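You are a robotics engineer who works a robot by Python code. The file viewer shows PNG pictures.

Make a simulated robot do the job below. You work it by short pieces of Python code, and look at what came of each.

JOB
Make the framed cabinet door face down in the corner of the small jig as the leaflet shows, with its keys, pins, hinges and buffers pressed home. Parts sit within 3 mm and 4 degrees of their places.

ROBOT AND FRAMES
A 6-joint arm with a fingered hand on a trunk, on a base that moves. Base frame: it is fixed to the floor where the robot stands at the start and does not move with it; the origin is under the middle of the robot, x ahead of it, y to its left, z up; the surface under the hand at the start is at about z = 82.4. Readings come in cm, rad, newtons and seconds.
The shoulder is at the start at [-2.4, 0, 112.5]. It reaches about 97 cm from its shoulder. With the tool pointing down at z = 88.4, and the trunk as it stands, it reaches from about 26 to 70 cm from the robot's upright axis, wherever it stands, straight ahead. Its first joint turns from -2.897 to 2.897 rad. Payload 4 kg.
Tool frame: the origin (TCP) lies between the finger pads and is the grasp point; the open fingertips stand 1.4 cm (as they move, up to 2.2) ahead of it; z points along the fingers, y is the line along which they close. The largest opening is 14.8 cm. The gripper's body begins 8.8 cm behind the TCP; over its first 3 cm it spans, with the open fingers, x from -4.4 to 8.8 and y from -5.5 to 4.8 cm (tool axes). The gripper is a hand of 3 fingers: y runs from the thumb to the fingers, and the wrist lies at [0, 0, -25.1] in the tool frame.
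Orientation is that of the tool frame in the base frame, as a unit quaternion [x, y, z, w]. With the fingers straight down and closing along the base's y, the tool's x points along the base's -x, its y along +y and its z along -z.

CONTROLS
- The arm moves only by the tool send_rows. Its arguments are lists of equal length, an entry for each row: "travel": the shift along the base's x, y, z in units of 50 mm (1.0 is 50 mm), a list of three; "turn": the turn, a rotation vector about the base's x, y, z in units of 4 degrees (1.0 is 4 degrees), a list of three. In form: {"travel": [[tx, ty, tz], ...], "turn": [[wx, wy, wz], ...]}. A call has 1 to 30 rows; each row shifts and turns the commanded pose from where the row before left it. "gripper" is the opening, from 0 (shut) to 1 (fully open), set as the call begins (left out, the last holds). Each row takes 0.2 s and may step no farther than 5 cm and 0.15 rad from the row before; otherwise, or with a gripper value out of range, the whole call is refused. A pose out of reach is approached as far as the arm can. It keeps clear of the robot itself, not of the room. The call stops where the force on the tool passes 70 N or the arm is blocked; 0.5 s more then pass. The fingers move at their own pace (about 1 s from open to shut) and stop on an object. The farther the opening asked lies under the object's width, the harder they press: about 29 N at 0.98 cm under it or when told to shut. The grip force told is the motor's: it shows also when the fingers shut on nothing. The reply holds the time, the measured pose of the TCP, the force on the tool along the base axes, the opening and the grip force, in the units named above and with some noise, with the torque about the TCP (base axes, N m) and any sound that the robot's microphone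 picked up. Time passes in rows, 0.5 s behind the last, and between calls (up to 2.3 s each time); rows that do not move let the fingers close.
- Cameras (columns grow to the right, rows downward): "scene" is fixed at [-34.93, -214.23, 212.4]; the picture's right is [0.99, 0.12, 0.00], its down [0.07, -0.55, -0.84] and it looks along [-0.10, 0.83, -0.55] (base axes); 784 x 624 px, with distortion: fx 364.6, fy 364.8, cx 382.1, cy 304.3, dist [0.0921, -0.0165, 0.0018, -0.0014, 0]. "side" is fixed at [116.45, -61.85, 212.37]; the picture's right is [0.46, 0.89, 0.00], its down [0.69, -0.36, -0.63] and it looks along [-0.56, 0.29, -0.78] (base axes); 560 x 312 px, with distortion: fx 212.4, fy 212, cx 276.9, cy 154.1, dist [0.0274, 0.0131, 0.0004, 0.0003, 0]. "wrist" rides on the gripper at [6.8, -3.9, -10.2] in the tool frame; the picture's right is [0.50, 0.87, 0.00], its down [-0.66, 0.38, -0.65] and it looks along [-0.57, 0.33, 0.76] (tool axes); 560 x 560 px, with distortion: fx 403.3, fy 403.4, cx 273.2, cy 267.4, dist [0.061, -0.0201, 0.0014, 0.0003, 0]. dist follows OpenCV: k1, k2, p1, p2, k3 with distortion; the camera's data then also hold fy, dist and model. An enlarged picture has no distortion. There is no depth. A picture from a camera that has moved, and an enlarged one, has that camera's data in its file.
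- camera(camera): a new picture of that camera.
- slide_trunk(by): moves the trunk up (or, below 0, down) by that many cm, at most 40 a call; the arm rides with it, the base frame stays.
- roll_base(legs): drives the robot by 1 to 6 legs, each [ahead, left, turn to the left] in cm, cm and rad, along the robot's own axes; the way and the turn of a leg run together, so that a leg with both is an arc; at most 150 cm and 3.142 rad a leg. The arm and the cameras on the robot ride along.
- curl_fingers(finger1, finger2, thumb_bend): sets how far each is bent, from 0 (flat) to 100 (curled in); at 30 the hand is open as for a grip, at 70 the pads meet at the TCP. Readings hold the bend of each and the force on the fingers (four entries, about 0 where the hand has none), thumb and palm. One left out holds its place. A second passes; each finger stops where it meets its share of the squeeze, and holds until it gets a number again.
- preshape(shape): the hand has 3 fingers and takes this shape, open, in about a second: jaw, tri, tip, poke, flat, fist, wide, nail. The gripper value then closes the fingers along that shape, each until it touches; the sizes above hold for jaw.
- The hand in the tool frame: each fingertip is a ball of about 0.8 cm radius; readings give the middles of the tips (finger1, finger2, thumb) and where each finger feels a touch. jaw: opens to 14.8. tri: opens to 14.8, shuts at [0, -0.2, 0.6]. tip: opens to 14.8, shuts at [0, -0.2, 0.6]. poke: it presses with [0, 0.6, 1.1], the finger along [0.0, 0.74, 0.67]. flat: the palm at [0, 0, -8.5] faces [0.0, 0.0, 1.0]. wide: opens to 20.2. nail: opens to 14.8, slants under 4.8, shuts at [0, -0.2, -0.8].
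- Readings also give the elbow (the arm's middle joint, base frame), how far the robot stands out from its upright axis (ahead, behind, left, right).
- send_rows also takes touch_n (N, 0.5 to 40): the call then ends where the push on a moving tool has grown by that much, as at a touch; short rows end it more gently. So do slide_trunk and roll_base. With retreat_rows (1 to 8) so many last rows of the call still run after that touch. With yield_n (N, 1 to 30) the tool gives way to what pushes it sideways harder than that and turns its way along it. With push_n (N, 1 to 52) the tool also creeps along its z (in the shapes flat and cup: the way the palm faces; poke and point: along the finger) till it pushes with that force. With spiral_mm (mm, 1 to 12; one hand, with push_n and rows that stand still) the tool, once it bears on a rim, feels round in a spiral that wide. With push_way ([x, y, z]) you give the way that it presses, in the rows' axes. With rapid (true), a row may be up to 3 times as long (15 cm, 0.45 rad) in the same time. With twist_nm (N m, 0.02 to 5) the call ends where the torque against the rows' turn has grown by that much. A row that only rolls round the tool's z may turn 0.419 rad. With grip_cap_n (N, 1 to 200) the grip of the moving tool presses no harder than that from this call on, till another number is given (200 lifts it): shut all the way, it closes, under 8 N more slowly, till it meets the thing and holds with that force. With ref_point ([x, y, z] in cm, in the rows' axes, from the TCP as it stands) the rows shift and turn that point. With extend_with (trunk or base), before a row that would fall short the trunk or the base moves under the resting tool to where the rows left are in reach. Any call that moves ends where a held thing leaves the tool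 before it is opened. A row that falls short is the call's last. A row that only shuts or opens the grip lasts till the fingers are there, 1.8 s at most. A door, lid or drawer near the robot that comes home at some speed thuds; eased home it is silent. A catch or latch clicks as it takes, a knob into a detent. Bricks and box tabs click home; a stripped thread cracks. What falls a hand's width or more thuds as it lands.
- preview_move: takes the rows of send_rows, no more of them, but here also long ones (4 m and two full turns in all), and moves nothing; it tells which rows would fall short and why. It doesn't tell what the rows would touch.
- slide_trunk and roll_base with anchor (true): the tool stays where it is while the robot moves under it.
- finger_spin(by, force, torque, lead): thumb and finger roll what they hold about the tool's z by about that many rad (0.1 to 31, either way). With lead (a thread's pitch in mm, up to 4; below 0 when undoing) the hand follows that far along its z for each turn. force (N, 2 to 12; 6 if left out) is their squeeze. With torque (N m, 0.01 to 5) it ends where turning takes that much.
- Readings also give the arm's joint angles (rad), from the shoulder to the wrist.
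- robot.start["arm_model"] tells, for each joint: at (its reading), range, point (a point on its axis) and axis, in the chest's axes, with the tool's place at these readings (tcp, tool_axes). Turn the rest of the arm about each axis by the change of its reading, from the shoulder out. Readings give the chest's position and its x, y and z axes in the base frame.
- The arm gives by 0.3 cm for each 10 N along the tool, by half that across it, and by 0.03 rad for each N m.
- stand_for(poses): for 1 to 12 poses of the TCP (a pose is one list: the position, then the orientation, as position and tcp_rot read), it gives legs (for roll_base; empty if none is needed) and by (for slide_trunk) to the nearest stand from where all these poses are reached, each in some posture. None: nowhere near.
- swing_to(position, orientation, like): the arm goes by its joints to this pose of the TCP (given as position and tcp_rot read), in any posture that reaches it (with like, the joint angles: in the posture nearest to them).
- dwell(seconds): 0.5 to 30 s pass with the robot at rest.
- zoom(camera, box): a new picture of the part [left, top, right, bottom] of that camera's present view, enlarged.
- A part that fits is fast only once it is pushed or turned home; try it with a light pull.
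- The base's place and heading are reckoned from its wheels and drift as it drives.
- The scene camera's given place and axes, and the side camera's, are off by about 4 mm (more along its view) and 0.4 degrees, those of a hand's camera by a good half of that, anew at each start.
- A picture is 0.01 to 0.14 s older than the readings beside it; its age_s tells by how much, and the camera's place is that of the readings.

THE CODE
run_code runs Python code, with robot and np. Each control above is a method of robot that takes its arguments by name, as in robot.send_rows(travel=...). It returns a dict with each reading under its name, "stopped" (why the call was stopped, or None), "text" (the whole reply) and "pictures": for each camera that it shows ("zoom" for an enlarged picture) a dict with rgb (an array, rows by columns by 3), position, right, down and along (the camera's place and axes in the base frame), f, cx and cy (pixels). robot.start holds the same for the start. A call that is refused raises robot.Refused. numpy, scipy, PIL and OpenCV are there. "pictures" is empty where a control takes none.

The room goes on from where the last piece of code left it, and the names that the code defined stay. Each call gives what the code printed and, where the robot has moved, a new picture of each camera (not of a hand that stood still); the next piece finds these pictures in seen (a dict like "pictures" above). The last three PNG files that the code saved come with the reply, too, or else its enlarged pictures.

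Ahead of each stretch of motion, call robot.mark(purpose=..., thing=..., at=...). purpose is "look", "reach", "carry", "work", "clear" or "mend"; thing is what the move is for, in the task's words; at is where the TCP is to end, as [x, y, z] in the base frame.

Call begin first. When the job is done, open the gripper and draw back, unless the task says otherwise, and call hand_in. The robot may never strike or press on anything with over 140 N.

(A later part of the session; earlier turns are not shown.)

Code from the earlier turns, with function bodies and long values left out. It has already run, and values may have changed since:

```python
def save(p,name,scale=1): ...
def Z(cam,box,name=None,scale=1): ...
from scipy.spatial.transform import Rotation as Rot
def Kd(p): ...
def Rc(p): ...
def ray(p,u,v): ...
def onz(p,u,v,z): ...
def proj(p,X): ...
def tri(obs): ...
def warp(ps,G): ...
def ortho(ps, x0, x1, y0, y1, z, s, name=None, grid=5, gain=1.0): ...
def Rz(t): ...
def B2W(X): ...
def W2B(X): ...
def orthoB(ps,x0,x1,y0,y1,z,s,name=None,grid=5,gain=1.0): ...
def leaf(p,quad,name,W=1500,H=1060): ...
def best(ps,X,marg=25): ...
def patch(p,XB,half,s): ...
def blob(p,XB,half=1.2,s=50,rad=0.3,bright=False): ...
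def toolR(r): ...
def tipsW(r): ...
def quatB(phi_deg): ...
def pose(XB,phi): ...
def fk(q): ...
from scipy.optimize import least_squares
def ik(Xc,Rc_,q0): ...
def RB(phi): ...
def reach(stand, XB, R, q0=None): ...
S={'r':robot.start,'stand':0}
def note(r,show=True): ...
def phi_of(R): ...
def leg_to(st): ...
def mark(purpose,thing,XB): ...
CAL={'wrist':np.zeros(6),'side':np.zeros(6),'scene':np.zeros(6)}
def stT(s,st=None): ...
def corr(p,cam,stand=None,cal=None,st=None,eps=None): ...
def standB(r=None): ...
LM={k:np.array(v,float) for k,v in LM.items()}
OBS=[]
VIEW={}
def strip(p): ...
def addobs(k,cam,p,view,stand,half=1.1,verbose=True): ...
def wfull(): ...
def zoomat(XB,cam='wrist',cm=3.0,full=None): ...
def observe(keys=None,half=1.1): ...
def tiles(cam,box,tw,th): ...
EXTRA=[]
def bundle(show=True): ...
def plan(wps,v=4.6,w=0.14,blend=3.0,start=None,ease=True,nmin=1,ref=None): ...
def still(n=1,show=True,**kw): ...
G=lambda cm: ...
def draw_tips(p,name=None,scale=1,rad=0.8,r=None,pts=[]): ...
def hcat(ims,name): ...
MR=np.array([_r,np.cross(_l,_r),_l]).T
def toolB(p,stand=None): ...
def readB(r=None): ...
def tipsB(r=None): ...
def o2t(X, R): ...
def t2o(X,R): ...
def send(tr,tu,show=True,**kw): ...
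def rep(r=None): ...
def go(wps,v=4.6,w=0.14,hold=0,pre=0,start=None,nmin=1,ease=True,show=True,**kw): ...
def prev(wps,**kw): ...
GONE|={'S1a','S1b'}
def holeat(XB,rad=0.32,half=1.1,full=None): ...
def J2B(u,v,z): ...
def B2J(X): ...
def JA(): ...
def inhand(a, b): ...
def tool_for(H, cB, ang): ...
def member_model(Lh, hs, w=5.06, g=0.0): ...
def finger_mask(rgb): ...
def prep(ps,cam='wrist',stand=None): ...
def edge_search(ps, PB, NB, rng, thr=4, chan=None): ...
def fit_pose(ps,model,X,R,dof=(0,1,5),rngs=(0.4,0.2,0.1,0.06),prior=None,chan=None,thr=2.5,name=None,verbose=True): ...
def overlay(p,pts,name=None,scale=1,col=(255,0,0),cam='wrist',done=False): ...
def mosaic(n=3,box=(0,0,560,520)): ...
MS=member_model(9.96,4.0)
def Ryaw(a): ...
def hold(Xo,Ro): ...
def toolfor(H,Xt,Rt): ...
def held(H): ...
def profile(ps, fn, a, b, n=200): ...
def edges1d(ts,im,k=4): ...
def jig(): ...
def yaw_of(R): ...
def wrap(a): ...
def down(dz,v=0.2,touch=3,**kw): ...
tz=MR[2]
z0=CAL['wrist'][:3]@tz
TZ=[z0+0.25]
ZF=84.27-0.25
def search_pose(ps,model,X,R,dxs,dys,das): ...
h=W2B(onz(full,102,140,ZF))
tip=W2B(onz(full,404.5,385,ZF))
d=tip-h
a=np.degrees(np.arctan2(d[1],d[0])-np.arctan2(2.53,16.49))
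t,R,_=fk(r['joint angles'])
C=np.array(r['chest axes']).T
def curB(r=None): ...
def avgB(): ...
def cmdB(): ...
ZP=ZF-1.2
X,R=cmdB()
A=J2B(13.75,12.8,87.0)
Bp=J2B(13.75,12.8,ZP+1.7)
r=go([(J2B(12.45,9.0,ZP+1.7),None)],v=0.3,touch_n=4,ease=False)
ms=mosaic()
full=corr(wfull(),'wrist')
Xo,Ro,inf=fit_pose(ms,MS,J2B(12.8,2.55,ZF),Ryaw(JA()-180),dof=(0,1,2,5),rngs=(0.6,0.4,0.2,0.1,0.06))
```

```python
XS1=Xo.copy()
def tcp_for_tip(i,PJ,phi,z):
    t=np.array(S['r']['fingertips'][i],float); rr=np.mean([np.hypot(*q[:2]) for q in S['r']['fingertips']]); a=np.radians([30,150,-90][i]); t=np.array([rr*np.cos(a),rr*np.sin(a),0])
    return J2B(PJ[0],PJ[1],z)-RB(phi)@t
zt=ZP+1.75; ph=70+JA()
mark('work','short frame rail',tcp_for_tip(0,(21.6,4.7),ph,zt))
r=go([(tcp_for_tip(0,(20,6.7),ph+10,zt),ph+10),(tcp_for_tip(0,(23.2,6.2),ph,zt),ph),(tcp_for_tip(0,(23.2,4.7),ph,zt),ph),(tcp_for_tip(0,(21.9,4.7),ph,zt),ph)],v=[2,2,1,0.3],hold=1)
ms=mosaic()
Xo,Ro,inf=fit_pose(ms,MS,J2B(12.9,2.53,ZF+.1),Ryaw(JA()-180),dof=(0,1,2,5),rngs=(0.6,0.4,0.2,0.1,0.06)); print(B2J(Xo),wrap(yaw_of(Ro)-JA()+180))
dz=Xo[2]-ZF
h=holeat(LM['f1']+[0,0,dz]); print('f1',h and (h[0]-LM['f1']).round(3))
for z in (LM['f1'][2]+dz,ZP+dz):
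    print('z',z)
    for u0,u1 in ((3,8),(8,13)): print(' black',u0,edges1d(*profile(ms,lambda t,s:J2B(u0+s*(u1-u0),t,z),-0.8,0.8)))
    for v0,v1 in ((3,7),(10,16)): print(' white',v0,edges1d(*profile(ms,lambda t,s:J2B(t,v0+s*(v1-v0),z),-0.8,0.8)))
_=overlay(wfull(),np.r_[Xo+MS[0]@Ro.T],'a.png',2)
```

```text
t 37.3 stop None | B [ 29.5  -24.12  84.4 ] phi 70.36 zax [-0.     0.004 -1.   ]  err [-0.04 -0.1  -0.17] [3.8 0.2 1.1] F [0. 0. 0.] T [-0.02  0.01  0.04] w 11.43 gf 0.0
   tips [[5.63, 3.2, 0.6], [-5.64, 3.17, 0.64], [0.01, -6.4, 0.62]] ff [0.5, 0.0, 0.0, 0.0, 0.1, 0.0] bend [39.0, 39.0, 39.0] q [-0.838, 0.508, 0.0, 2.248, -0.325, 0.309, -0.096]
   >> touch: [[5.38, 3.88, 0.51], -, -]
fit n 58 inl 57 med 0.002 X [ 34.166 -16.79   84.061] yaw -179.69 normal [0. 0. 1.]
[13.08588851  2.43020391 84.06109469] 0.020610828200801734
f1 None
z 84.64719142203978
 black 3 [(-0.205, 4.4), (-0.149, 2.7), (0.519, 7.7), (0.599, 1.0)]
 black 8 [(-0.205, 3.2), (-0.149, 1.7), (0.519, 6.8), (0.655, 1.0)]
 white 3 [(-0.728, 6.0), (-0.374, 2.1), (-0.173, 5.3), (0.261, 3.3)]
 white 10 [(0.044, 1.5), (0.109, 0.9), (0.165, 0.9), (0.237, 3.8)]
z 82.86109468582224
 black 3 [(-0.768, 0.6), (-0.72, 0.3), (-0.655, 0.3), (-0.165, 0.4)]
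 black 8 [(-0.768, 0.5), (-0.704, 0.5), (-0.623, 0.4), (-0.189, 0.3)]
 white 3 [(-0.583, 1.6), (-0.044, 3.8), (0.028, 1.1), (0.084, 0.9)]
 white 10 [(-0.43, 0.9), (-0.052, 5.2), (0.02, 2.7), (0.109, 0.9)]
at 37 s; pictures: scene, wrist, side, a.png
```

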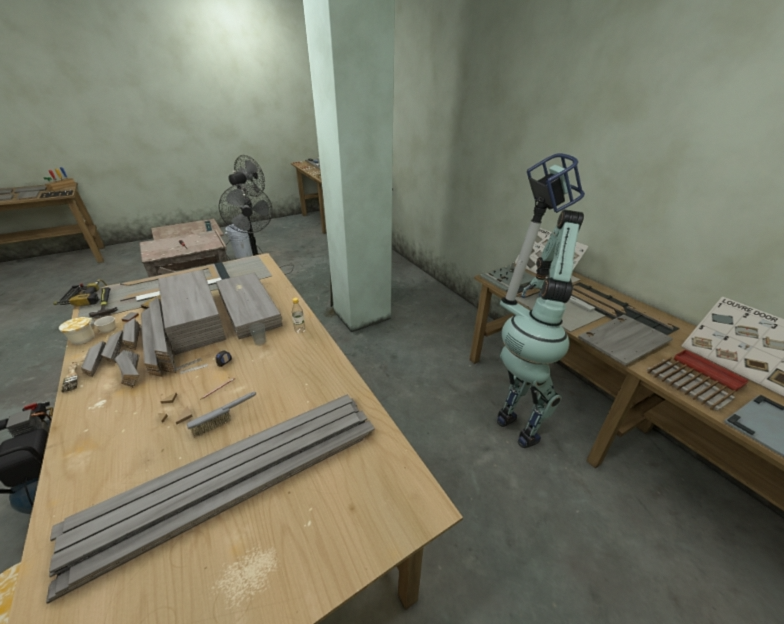

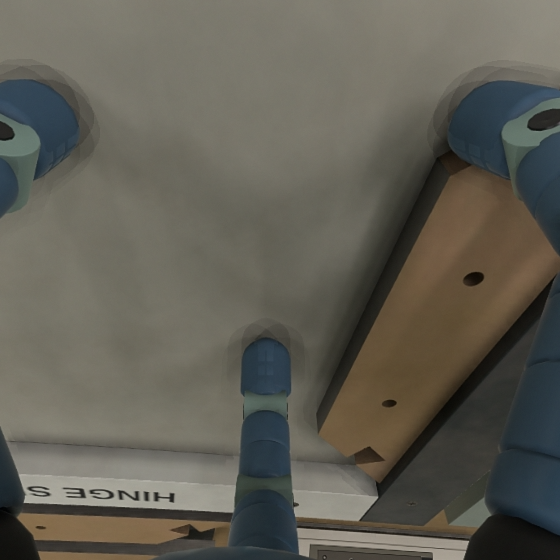

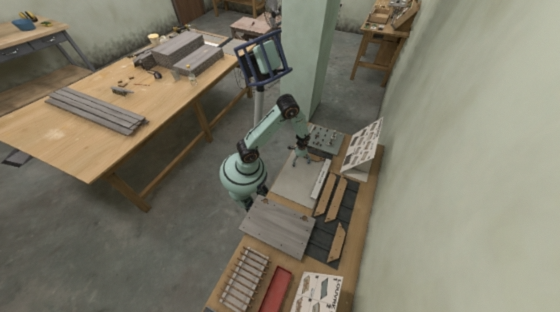

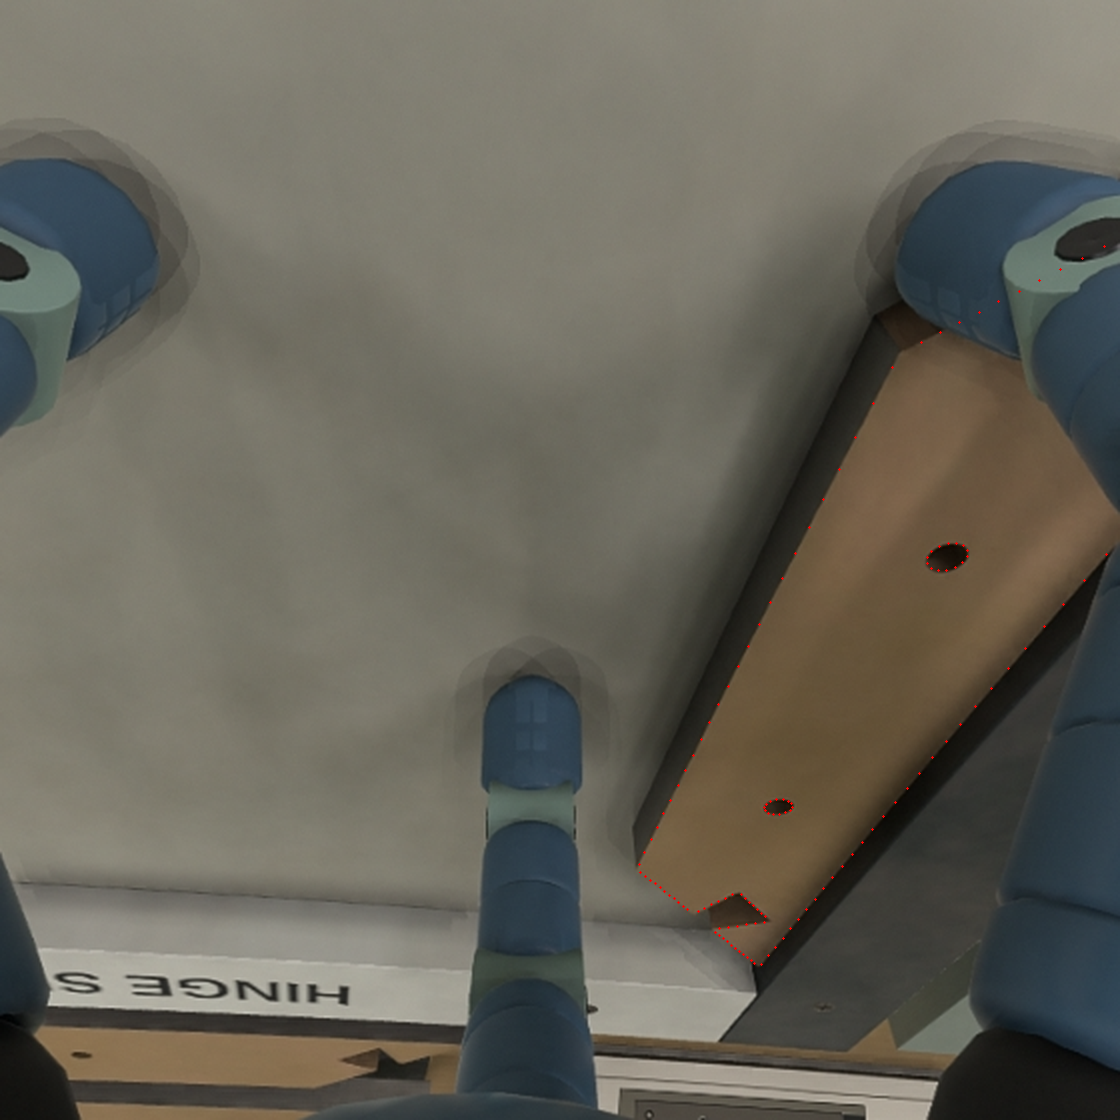

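```python
X,R=cmdB()
r=go([(X+Ryaw(JA())@[0.5,0,0],R)],v=0.25,ease=False,hold=1)
ms=mosaic()
Xo,Ro,inf=fit_pose(ms,MS,Xo+[0.5,0,0],Ro,dof=(0,1,2,5),rngs=(0.4,0.2,0.1,0.06)); print(B2J(Xo),wrap(yaw_of(Ro)-JA()+180))
dz=Xo[2]-ZF
for v0,v1 in ((3,7),(10,16)): print(' white',v0,edges1d(*profile(ms,lambda t,s:J2B(t,v0+s*(v1-v0),ZP+dz),-0.8,0.8)))
# thickness check: bottom of the inner edge
print(edges1d(*profile(ms,lambda t,s:Xo+Ro@np.array([-6+8*s,2.53,t]),-1.6,0.3)))
_=zoomat(J2B(1,1,ZF),cm=5)
```

```text
t 38.1 stop None | B [ 29.94 -24.1   84.37] phi 70.39 zax [ 0.002  0.004 -1.   ]  err [-0.09 -0.08 -0.2 ] [ 4.1 -1.8  1.7] F [0.3 0.7 0.5] T [-0.01 -0.01  0.06] w 11.43 gf 0.0
   tips [[5.68, 3.18, 0.57], [-5.64, 3.17, 0.64], [0.01, -6.4, 0.62]] ff [0.4, 0.1, 0.0, 0.1, 0.0, 0.0] bend [39.0, 39.0, 39.0] q [-0.827, 0.511, 0.0, 2.239, -0.318, 0.312, -0.112]
   >> touch: [[5.42, 3.9, 0.53], -, -]
fit n 69 inl 69 med 0.001 X [ 34.556 -16.776  84.12 ] yaw -179.63 normal [0. 0. 1.]
[12.69542072  2.41795702 84.11975536] 0.07479513988192821
 white 3 [(-0.422, 0.9), (-0.068, 3.5), (0.012, 1.1), (0.253, 0.8)]
 white 10 [(-0.43, 1.0), (-0.358, 0.7), (-0.068, 5.3), (0.004, 3.5)]
[(-1.17, 2.3), (-1.113, 0.9), (-0.063, 1.1), (0.004, 6.4)]
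at 38 s; pictures: scene, wrist, side, 369_zoom.png, 370_zoom.png, 372_zoom.png
```

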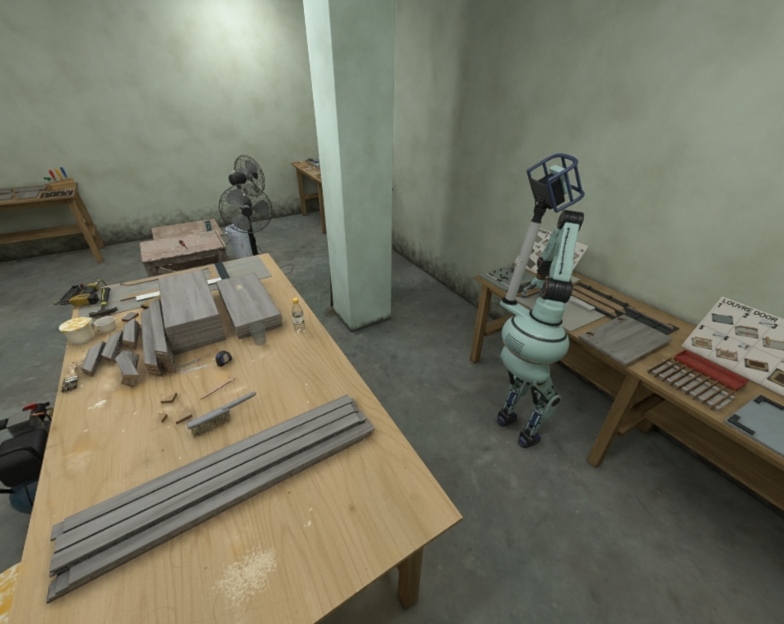

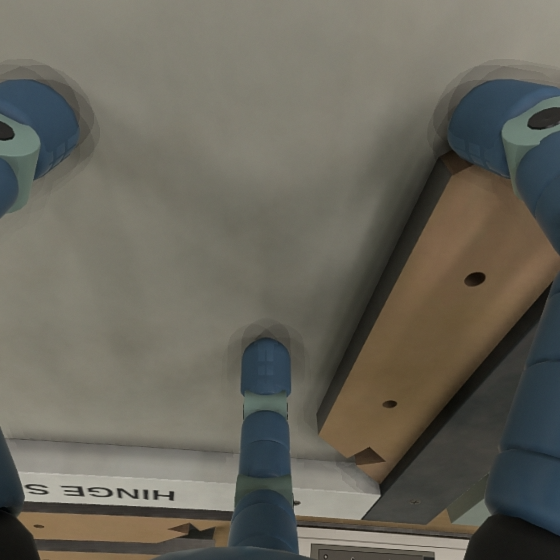

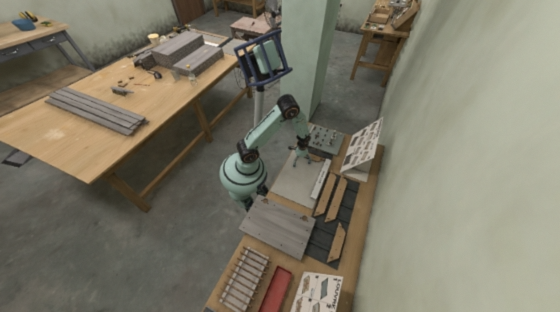

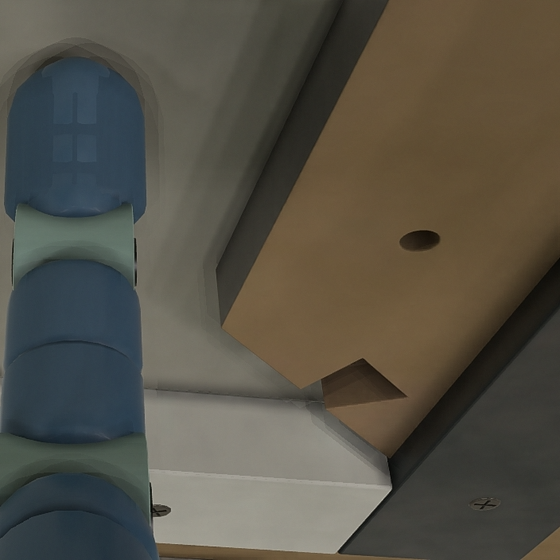

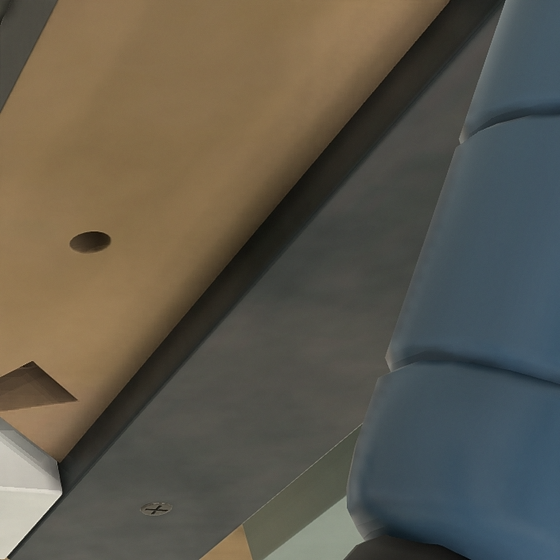

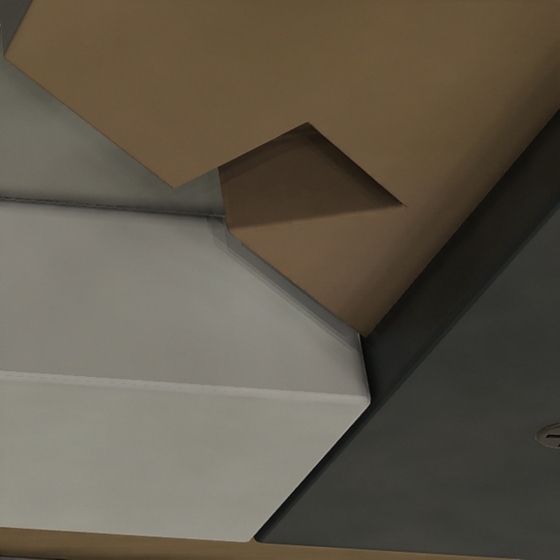

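```python
X,R=cmdB()
r=go([(X+Ryaw(JA())@[0.14,0,0],R)],v=0.25,ease=False,hold=1,show=False)
ms=mosaic()
Xo,Ro,inf=fit_pose(ms,MS,Xo+[0.14,0,0],Ro,dof=(0,1,2,5),rngs=(0.3,0.15,0.06)); print(B2J(Xo),wrap(yaw_of(Ro)-JA()+180)); XS1,RS1=Xo.copy(),Ro.copy()
dz=Xo[2]-ZF
for v0,v1 in ((3,7),(10,16)): print(' white',v0,edges1d(*profile(ms,lambda t,s:J2B(t,v0+s*(v1-v0),ZP+dz),-0.8,0.8)))
def memb(a,b):
    d=LM[b]-LM[a]; return (LM[a]+LM[b])/2,Ryaw(np.degrees(np.arctan2(d[1],d[0])))
c,Rm=memb('L2a','L2b'); Xg=c+Rm@[0,1.15,0]; Xg[2]=84.55; phg=yaw_of(Rm)+90; print(Xg,phg)
mark('reach','long frame stile',Xg)
X,R=cmdB()
r=go([(X+[-0.5,-0.5,1],R),(X+[0,-1,5.5],R),(Xg+[-3,1,5],phg),(Xg+[0,0,2.2],phg)],v=[1.5,3,4.6,2],gripper=G(11.4))
```

```text
fit n 59 inl 59 med 0.002 X [ 34.61  -16.782  83.993] yaw -179.68 normal [0. 0. 1.]
[12.64233436  2.4242844  83.99324197] 0.029691267535440602
 white 3 [(-0.43, 0.9), (-0.06, 3.2), (0.036, 1.2), (0.229, 0.9)]
 white 10 [(-0.374, 0.9), (-0.068, 4.8), (0.004, 2.3), (0.101, 1.4)]
[ 65.02924809 -42.65069091  84.55      ] -0.7759353091136916
t 42.0 stop None | B [ 65.01 -42.7   86.41] phi -1.06 zax [-0.002  0.001 -1.   ]  err [-0.02 -0.05 -0.34] [ 1.3  1.6 -4.9] F [ 0.4 -0.5  0.9] T [0.03 0.03 0.  ] w 11.41 gf 0.1
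   tips [[5.57, 3.14, 0.6], [-5.64, 3.17, 0.64], [0.01, -6.4, 0.62]] ff [0.1, 0.0, 0.0, 0.1, 0.0, 0.1] bend [39.0, 39.0, 39.0] q [-0.164, 0.833, 0.0, 1.304, -0.026, 0.874, 0.188]
at 42 s; pictures: scene, wrist, side, 384_zoom.png, 385_zoom.png, 386_zoom.png
```

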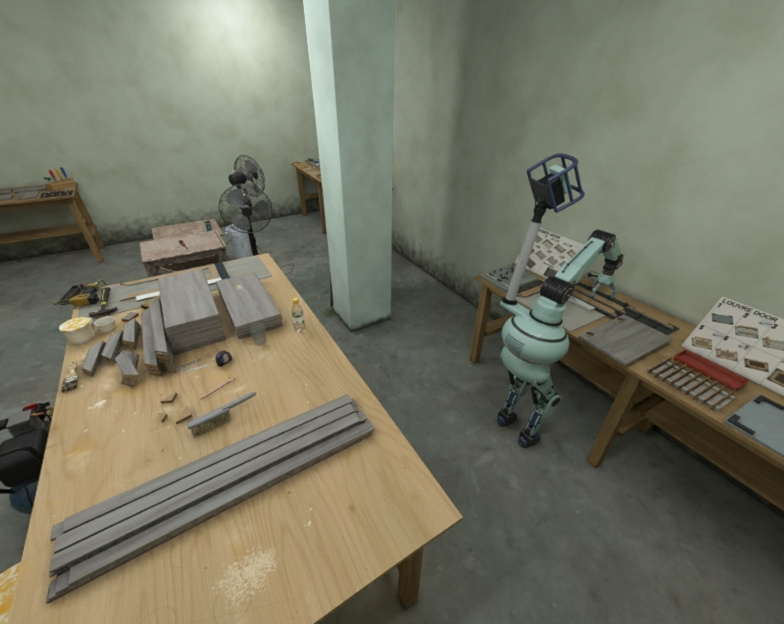

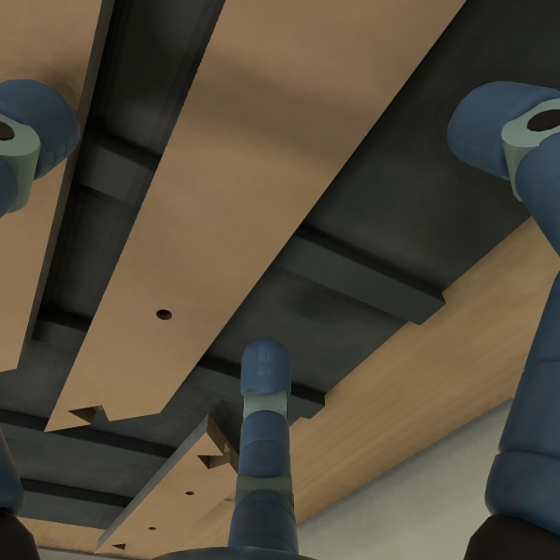

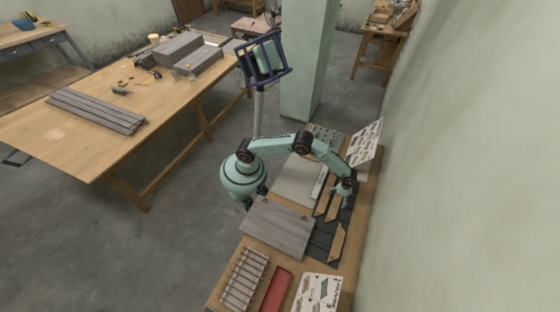

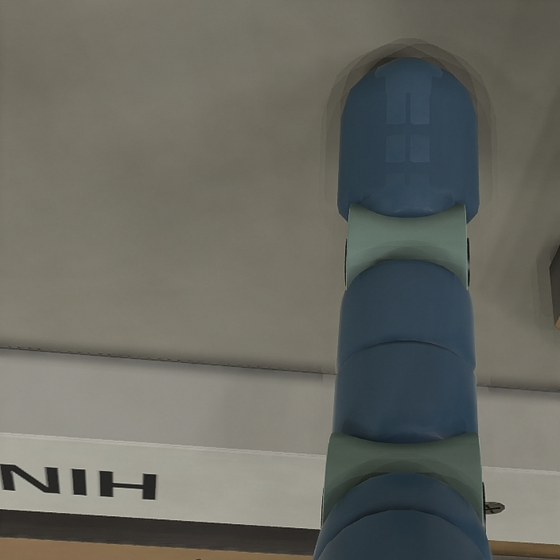

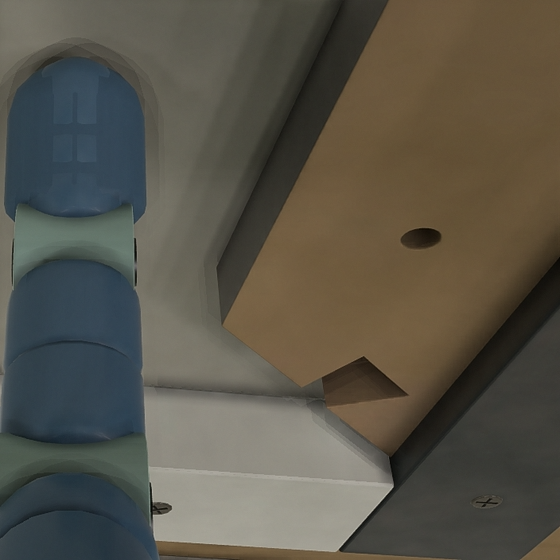

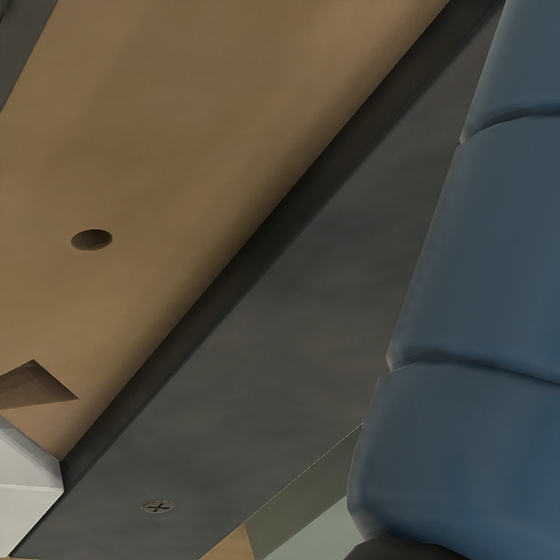

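```python
def blend(f=0.5):
    if S['cmd'] is None: return
    Xc,Rc_=cmdB(); X,R=avgB(); d=Rot.from_matrix(R@Rc_.T).as_rotvec()
    S['cmd']=t2o(Xc+f*(X-Xc),Rot.from_rotvec(f*d).as_matrix()@Rc_)
ms=mosaic()
for Lh in (17.10,17.16,17.25):
    ML=member_model(Lh,7.0); Xo,Ro,inf=fit_pose(ms,ML,c,Rm,dof=(0,1,2,5),rngs=(0.3,0.15,0.06)); print(Lh,np.sqrt(np.mean(inf['e']**2)))
ML=member_model(17.16,7.0); Xo,Ro,inf=fit_pose(ms,ML,c,Rm,dof=(0,1,2,5),rngs=(0.3,0.15,0.06))
print(c,yaw_of(Rm)); XL2,RL2=Xo,Ro
blend(0.8)
Xg=Xo+Ro@[0,1.15,0]; Xg[2]=84.55; phg=yaw_of(Ro)+90
r=go([(Xg+[0,0,1.6],phg),(Xg,phg)],v=0.6,pre=2,gripper=G(8.4),touch_n=5)
r=still(1,gripper=G(6.1),grip_cap_n=200)
GONE|={'L2a','L2b'}
```

```text
fit n 80 inl 80 med 0.003 X [ 63.913 -42.624  84.536] yaw -90.79 normal [0. 0. 1.]
17.1 0.004001109311787527
fit n 94 inl 94 med 0.001 X [ 63.914 -42.597  84.536] yaw -90.79 normal [0. 0. 1.]
17.16 0.0019766995564816097
fit n 70 inl 70 med 0.004 X [ 63.914 -42.57   84.535] yaw -90.79 normal [0. 0. 1.]
17.25 0.00464515836532878
fit n 94 inl 94 med 0.001 X [ 63.914 -42.597  84.536] yaw -90.79 normal [0. 0. 1.]
[ 63.87935354 -42.63511736  84.38756935] -90.77593530911369
t 44.6 stop None | B [ 64.92 -42.68  84.59] phi -1.00 zax [ 0.001  0.001 -1.   ]  err [-0.15 -0.07  0.04] [ 1.4 -1.2 -3.7] F [ 0.3  0.1 -0.5] T [-0.01 -0.02  0.03] w 8.38 gf 0.1
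   tips [[4.27, 2.44, 0.52], [-4.33, 2.54, 0.56], [-0.02, -5.04, 0.6]] ff [0.1, 0.1, 0.0, 0.0, 0.0, 0.0] bend [47.0, 47.0, 47.0] q [-0.164, 0.864, 0.0, 1.302, -0.028, 0.845, 0.188]
t 45.9 stop None | B [ 65.21 -43.23  84.54] phi -1.00 zax [-0.001 -0.002 -1.   ]  err [ 0.15 -0.62 -0.01] [-2.4  0.6 -3.7] F [ 0.7 -9.1  1. ] T [-0.05  0.1  -0.21] w 6.03 gf 6.3
   tips [[1.85, 1.84, 0.19], [-2.89, 1.83, 0.48], [0.03, -4.25, 0.63]] ff [9.4, 15.2, 0.0, 0.1, 16.6, 0.0] bend [62.0, 56.0, 51.0] q [-0.161, 0.866, 0.0, 1.299, -0.035, 0.846, 0.188]
   >> mean force: [2.55, -2.21, 0.07]
   >> touch: [[1.75, 1.36, 0.23], [-2.75, 1.73, 0.99], [0.03, -3.78, 0.56]]
at 46 s; pictures: scene, wrist, side, 399_zoom.png, 400_zoom.png, 401_zoom.png
```

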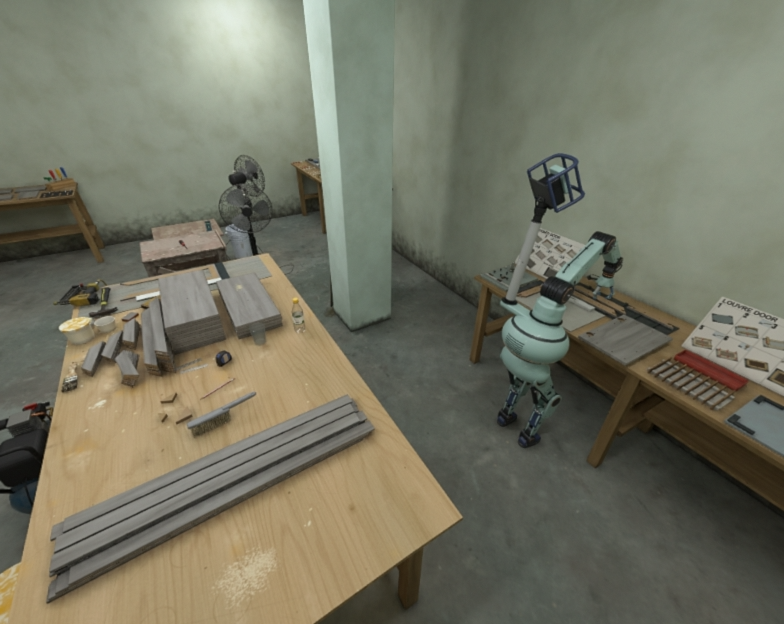

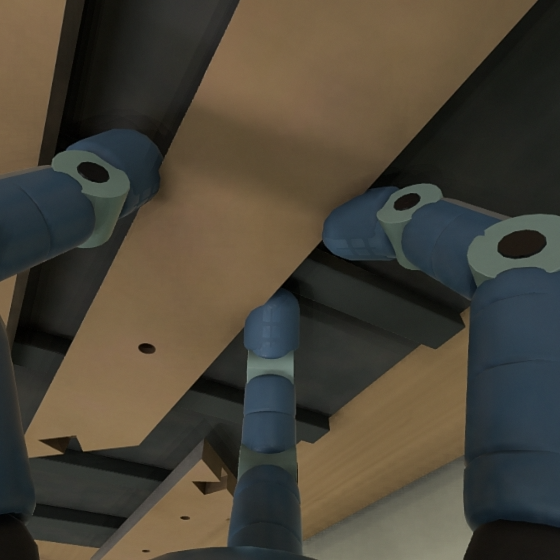

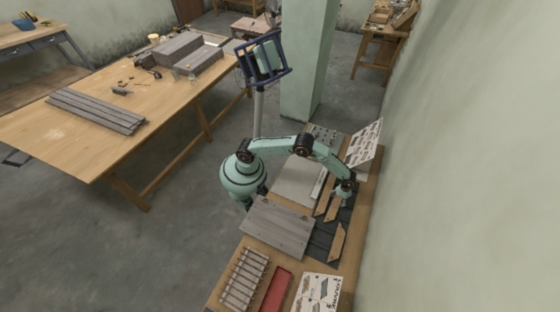

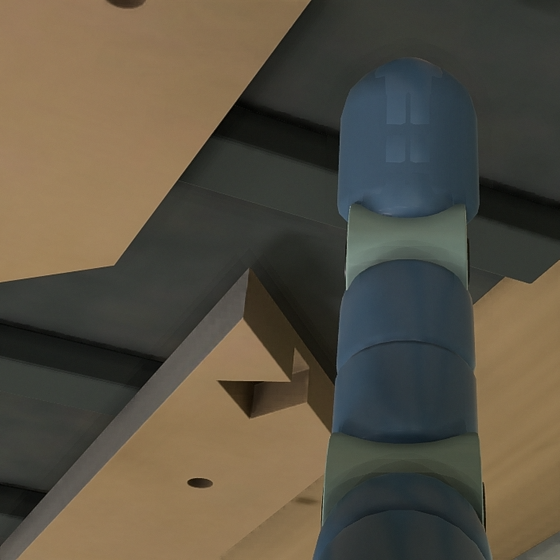

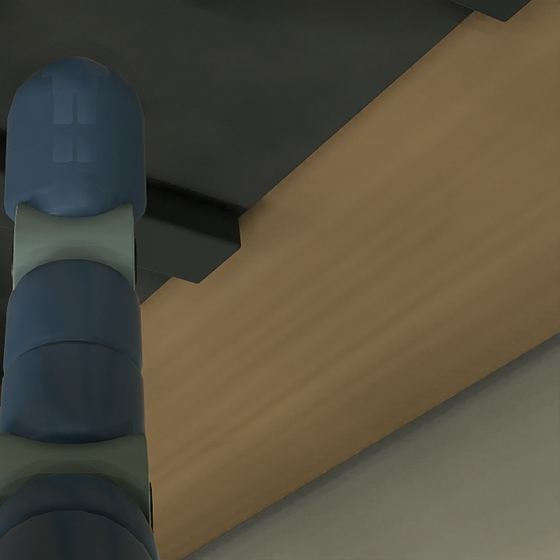

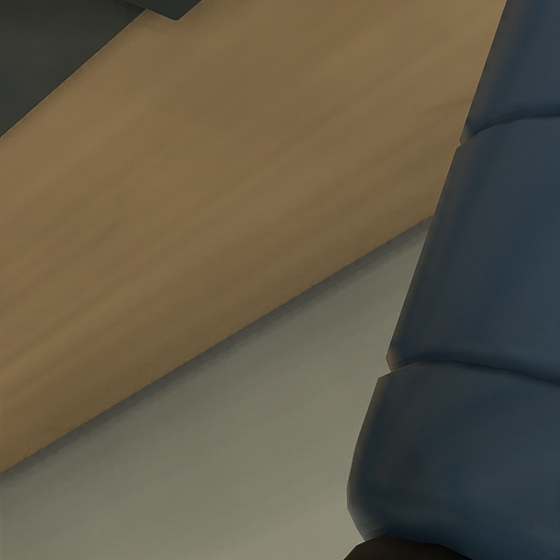

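```python
X,R=cmdB()
mark('carry','long frame stile',J2B(6.8,21.5,84.3))
r=go([(X+[0,0,2.0],R)],v=0.7)
ms=mosaic(); Xo,Ro,inf=fit_pose(ms,ML,XL2+[0.3,0,2.0],RL2,dof=range(6),rngs=(0.7,0.5,0.3,0.15,0.08,0.06)); H=hold(Xo,Ro); print(H)
_=overlay(wfull(),Xo+ML[0]@Ro.T,'a.png',1.5)
```

```text
t 47.4 stop None | B [ 64.86 -42.65  86.52] phi -0.65 zax [ 0.002 -0.001 -1.   ]  err [-0.2  -0.04 -0.03] [-0.9 -2.1  2.3] F [-0.1 -0.1 -1.3] T [ 0.03 -0.04  0.  ] w 6.14 gf 1.1
   tips [[2.99, 1.98, 0.61], [-3.01, 2.03, 0.57], [-0.04, -4.15, 0.62]] ff [1.5, 1.5, 0.1, 0.0, 2.5, 0.0] bend [55.0, 55.0, 52.0] q [-0.166, 0.827, 0.0, 1.312, -0.03, 0.871, 0.185]
   >> touch: [[3.23, 1.63, 1.47], [-3.17, 1.52, 1.5], [0.04, -3.51, 0.67]]
few edges 4
(array([10.27066041, -2.37664048, -7.72213861]), array([[-0.9999608 , -0.00744202, -0.00479573],
       [-0.00740089,  0.40535959,  0.91412735],
       [-0.00485896,  0.91412702, -0.40539878]]))
at 47 s; pictures: scene, wrist, side, a.png
```

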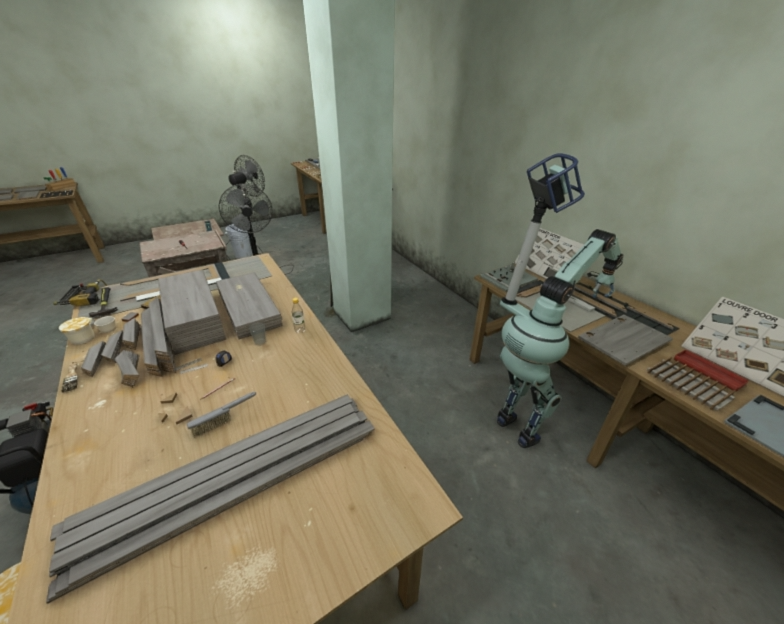

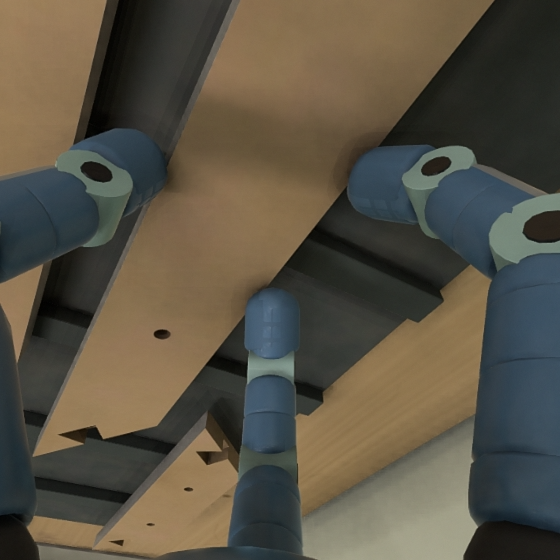

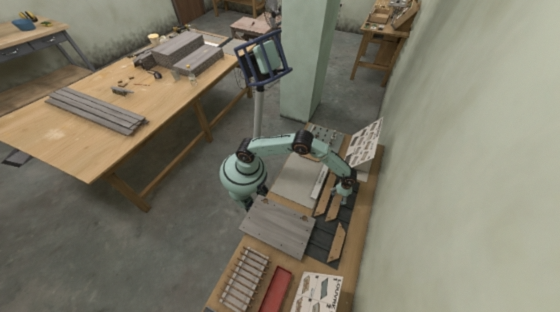

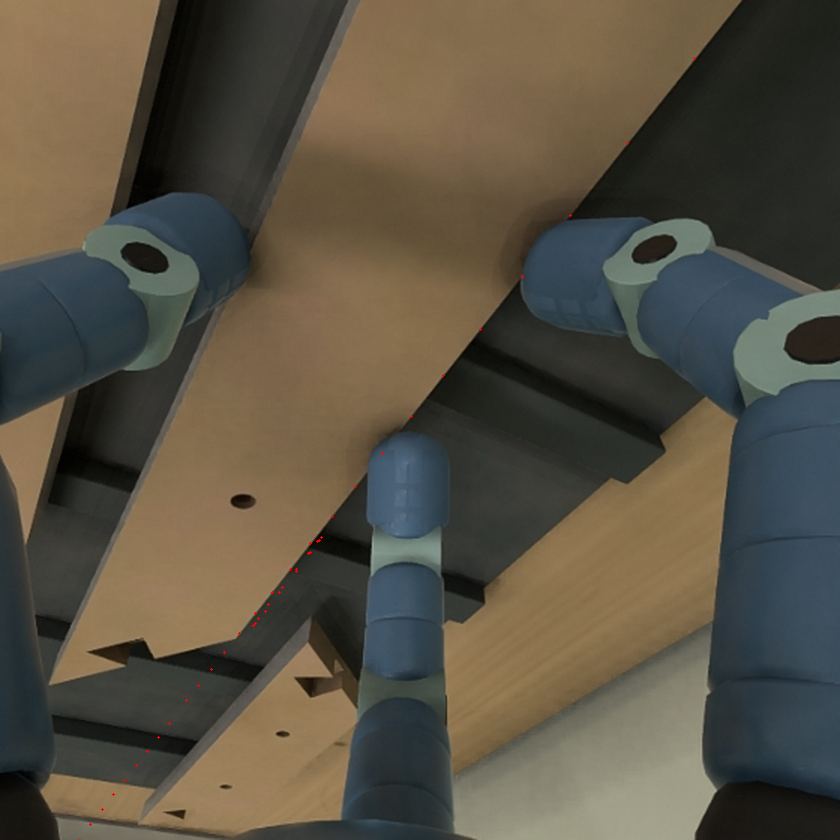

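```python
def pnp(pc,obj,img,X,R):
    def res(x):
        Rn=Rot.from_rotvec(x[3:]).as_matrix()@R; return (proj(pc,B2W(x[:3]+np.array(obj)@Rn.T))-img).ravel()
    s=least_squares(res,np.r_[X,0,0,0]); return s.x[:3],Rot.from_rotvec(s.x[3:]).as_matrix()@R,np.abs(s.fun).max()
Lh=17.16;n=0.565/np.sqrt(2); e=1.03/np.sqrt(2); d=1.585/np.sqrt(2)
obj=[(7,0,0),(Lh+2.53,-2.53,0),(Lh-2.53,2.53,0),(Lh-d+e,-d-e,0),(Lh-d-e,-d+e,0),(Lh-n,n,0)]
img=np.array([(243,501),(50,686),(238,638),(88,652),(145,638),(156,658)])/1.5
Xo,Ro,e=pnp(corr(wfull(),'wrist'),obj,img,XL2+[0,0,1.5],RL2); print(Xo,Ro[:,2],e)
Xo,Ro,inf=fit_pose(ms,ML,Xo,Ro,dof=range(6),rngs=(0.4,0.3,0.15,0.08,0.06),prior=[.5,.5,.5,.1,.1,.1]); H=hold(Xo,Ro); print(H)
print('bottom edges z',(Xo+Ro@[0,2.53,-1.2]),(Xo+Ro@[0,-2.53,-1.2]))
_=overlay(wfull(),Xo+ML[0]@Ro.T,'a.png',1.5)
```

```text
[ 63.88695699 -42.28621049  85.89935956] [ 0.13679306 -0.00436342  0.99059004] 0.9887687616148355
fit n 72 inl 72 med 0.001 X [ 63.853 -41.926  85.97 ] yaw -91.08 normal [0.1292 0.0029 0.9916]
(array([ 0.71423522, -1.02011746,  0.55092779]), array([[-0.99996231, -0.0079338 ,  0.00352623],
       [-0.00740251,  0.99132478,  0.13122647],
       [-0.00453676,  0.13119542, -0.99134614]]))
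bottom edges z [ 66.20594815 -41.97853646  84.45386751] [ 61.18925712 -41.88046489  85.10716153]
at 47 s; pictures: a.png
```

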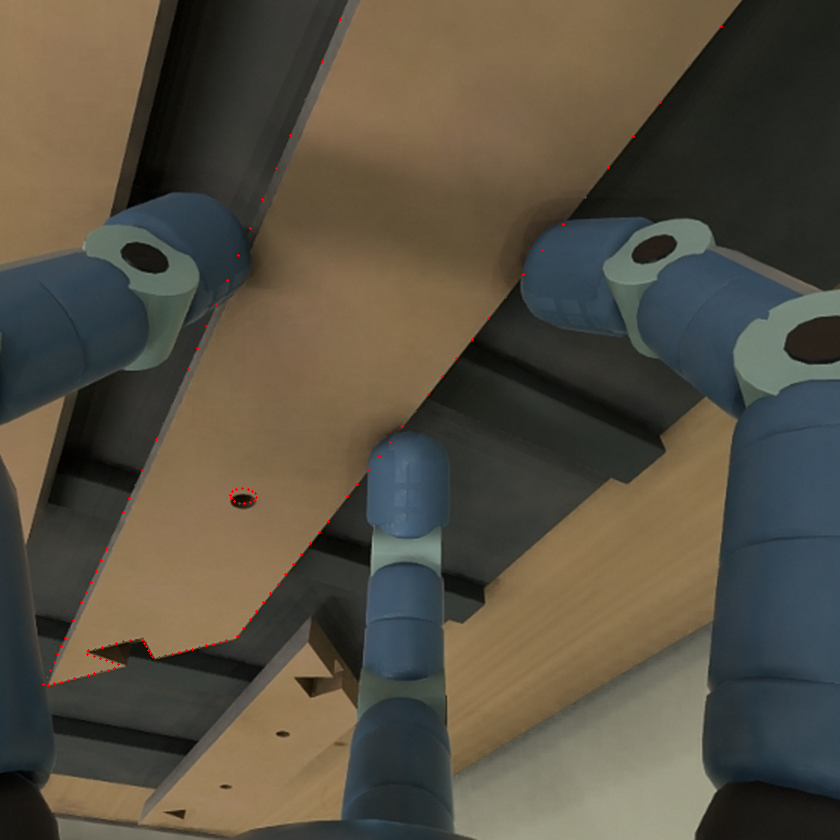

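```python
X,R=cmdB()
mark('mend','long frame stile',X+[0,-0.3,-1.9])
r=go([(X+[0,-0.3,-1.85],R)],v=0.3,touch_n=5,ease=False)
ms=mosaic(); Xo,Ro,inf=fit_pose(ms,ML,[63.9,-42.55,84.55],Ryaw(-91),dof=range(6),rngs=(0.5,0.3,0.15,0.08,0.06),prior=[.5,.5,.5,.1,.1,.1]); H=hold(Xo,Ro); print(H)
_=overlay(wfull(),Xo+ML[0]@Ro.T,'a.png',1.5)
```

```text
t 48.3 stop stopped in row 2: the held thing left the tool; the commanded pose is now the measured one | B [ 64.86 -42.64  86.53] phi -0.66 zax [ 0.002 -0.001 -1.   ]  F [ 0.6  0.5 -0.4] T [ 0.03  0.   -0.02] w 6.06 gf 0.1
   tips [[3.3, 1.9, 0.6], [-3.33, 1.95, 0.66], [-0.02, -3.82, 0.59]] ff [0.1, 0.0, 0.1, 0.1, 0.0, 0.0] bend [54.0, 54.0, 54.0] q [-0.166, 0.827, 0.0, 1.311, -0.03, 0.873, 0.185]
   >> stopped in row 2: the held thing left the tool; the commanded pose is now the measured one
fit n 88 inl 88 med 0.001 X [ 63.92  -42.374  84.505] yaw -92.46 normal [ 2.e-04 -9.e-04  1.e+00]
(array([ 0.25373346, -0.94273418,  2.02485225]), array([[-0.99950584, -0.03138655, -0.00171833],
       [-0.03138961,  0.99950563,  0.00178361],
       [ 0.00166151,  0.00183666, -0.99999693]]))
at 48 s; pictures: scene, wrist, side, a.png
```

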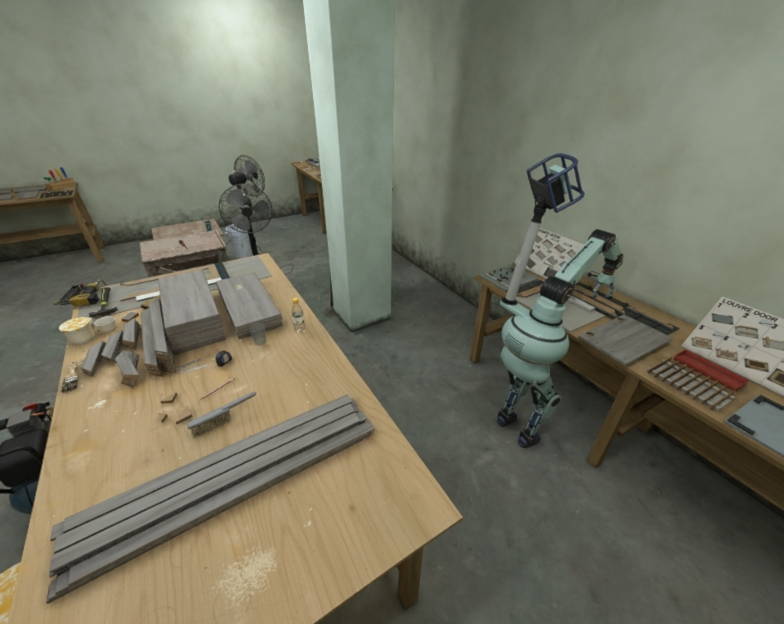

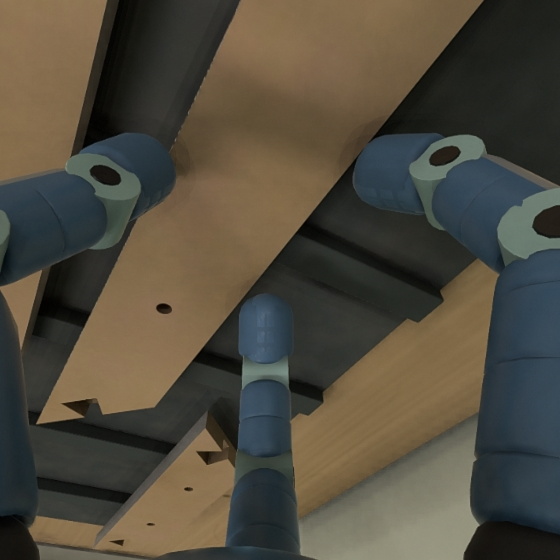

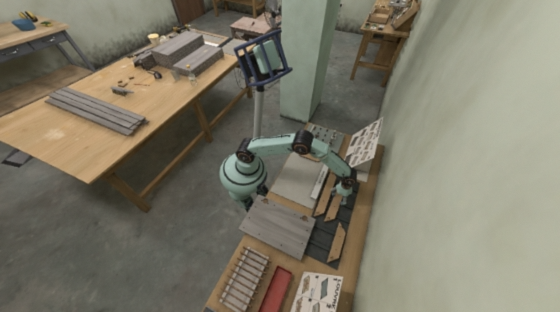

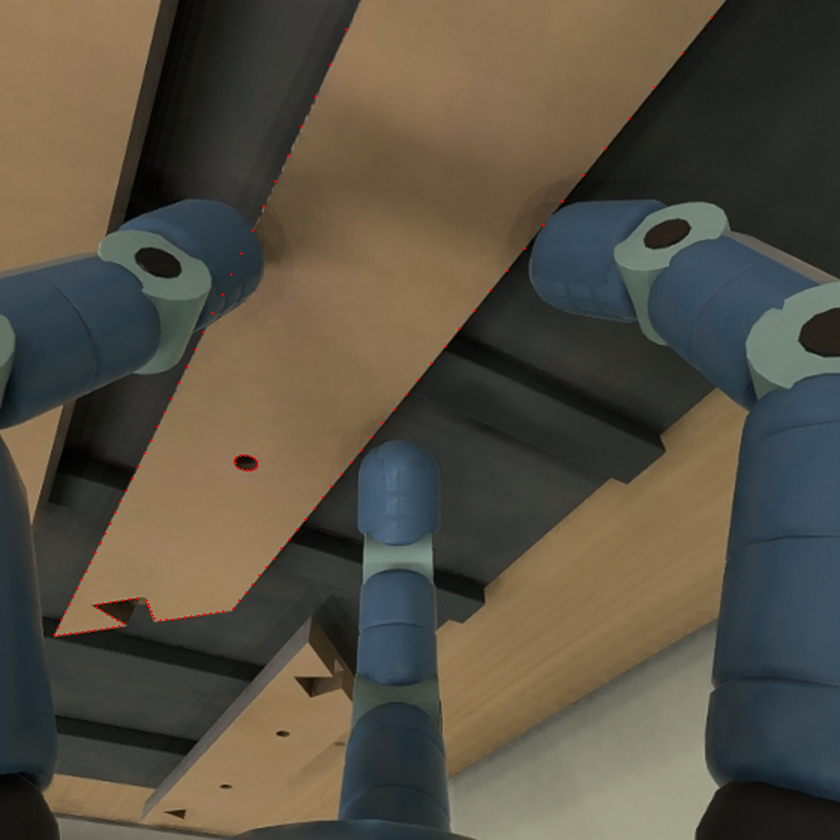

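```python
XL2,RL2=Xo,Ro
Xg=Xo+Ro@[-3.0,1.15,0]; Xg[2]=84.63; phg=yaw_of(Ro)+90; print(Xg)
mark('mend','long frame stile',Xg)
r=go([(Xg+[0,0,1.9],phg),(Xg,phg)],v=[1.5,0.6],gripper=G(8.4),touch_n=5)
r=still(1,gripper=0.0,grip_cap_n=200)
ms=mosaic(); Xo,Ro,inf=fit_pose(ms,ML,XL2+[0,0,0.2],RL2,dof=range(6),rngs=(0.5,0.3,0.15,0.08,0.06),prior=[.5,.5,.5,.1,.1,.1]); H=hold(Xo,Ro); print(H)
_=overlay(wfull(),Xo+ML[0]@Ro.T,'a.png',1.5)
```

```text
[ 65.19723268 -39.42602708  84.63      ]
t 50.6 stop None | B [ 65.09 -39.28  84.68] phi -2.15 zax [-0.002 -0.    -1.   ]  err [-0.1   0.14  0.05] [-0.4  1.9  5.3] F [0.3 0.2 0.8] T [-0.06 -0.01  0.  ] w 8.33 gf 0.2
   tips [[4.28, 2.51, 0.58], [-4.25, 2.53, 0.59], [0.01, -4.97, 0.53]] ff [0.0, 1.1, 0.1, 0.0, 0.0, 0.0] bend [48.0, 48.0, 47.0] q [-0.218, 0.887, 0.0, 1.253, -0.04, 0.873, 0.269]
   >> touch: [-, [-4.44, 2.44, 1.45], -]
t 51.7 stop None | B [ 65.08 -39.27  84.63] phi -2.15 zax [-0.002  0.    -1.   ]  err [-0.12  0.16 -0.  ] [0.2 2.4 5.4] F [-0.8 -0.1  0.9] T [-0.    0.03 -0.01] w 6.89 gf 0.0
   tips [[3.26, 1.88, 0.72], [-3.33, 1.96, 0.6], [-0.04, -4.66, 0.58]] ff [0.4, 0.6, 0.0, 0.1, 0.5, 0.1] bend [53.0, 53.0, 49.0] q [-0.218, 0.887, 0.0, 1.255, -0.04, 0.873, 0.269]
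   >> mean force: [0.17, 0.19, 0.21]
   >> touch: [[3.39, 1.25, 0.56], [-3.4, 1.22, 0.59], [0.02, -3.91, 0.63]]
fit n 93 inl 93 med 0.001 X [ 63.761 -42.461  84.486] yaw -92.29 normal [-0.0101 -0.0011  0.9999]
(array([-3.23971976, -1.19859427,  0.14630125]), array([[-0.9999961 , -0.00241933, -0.001395  ],
       [-0.00240176,  0.99991945, -0.01246283],
       [ 0.00142504, -0.01245943, -0.99992136]]))
at 52 s; pictures: scene, wrist, side, a.png
```

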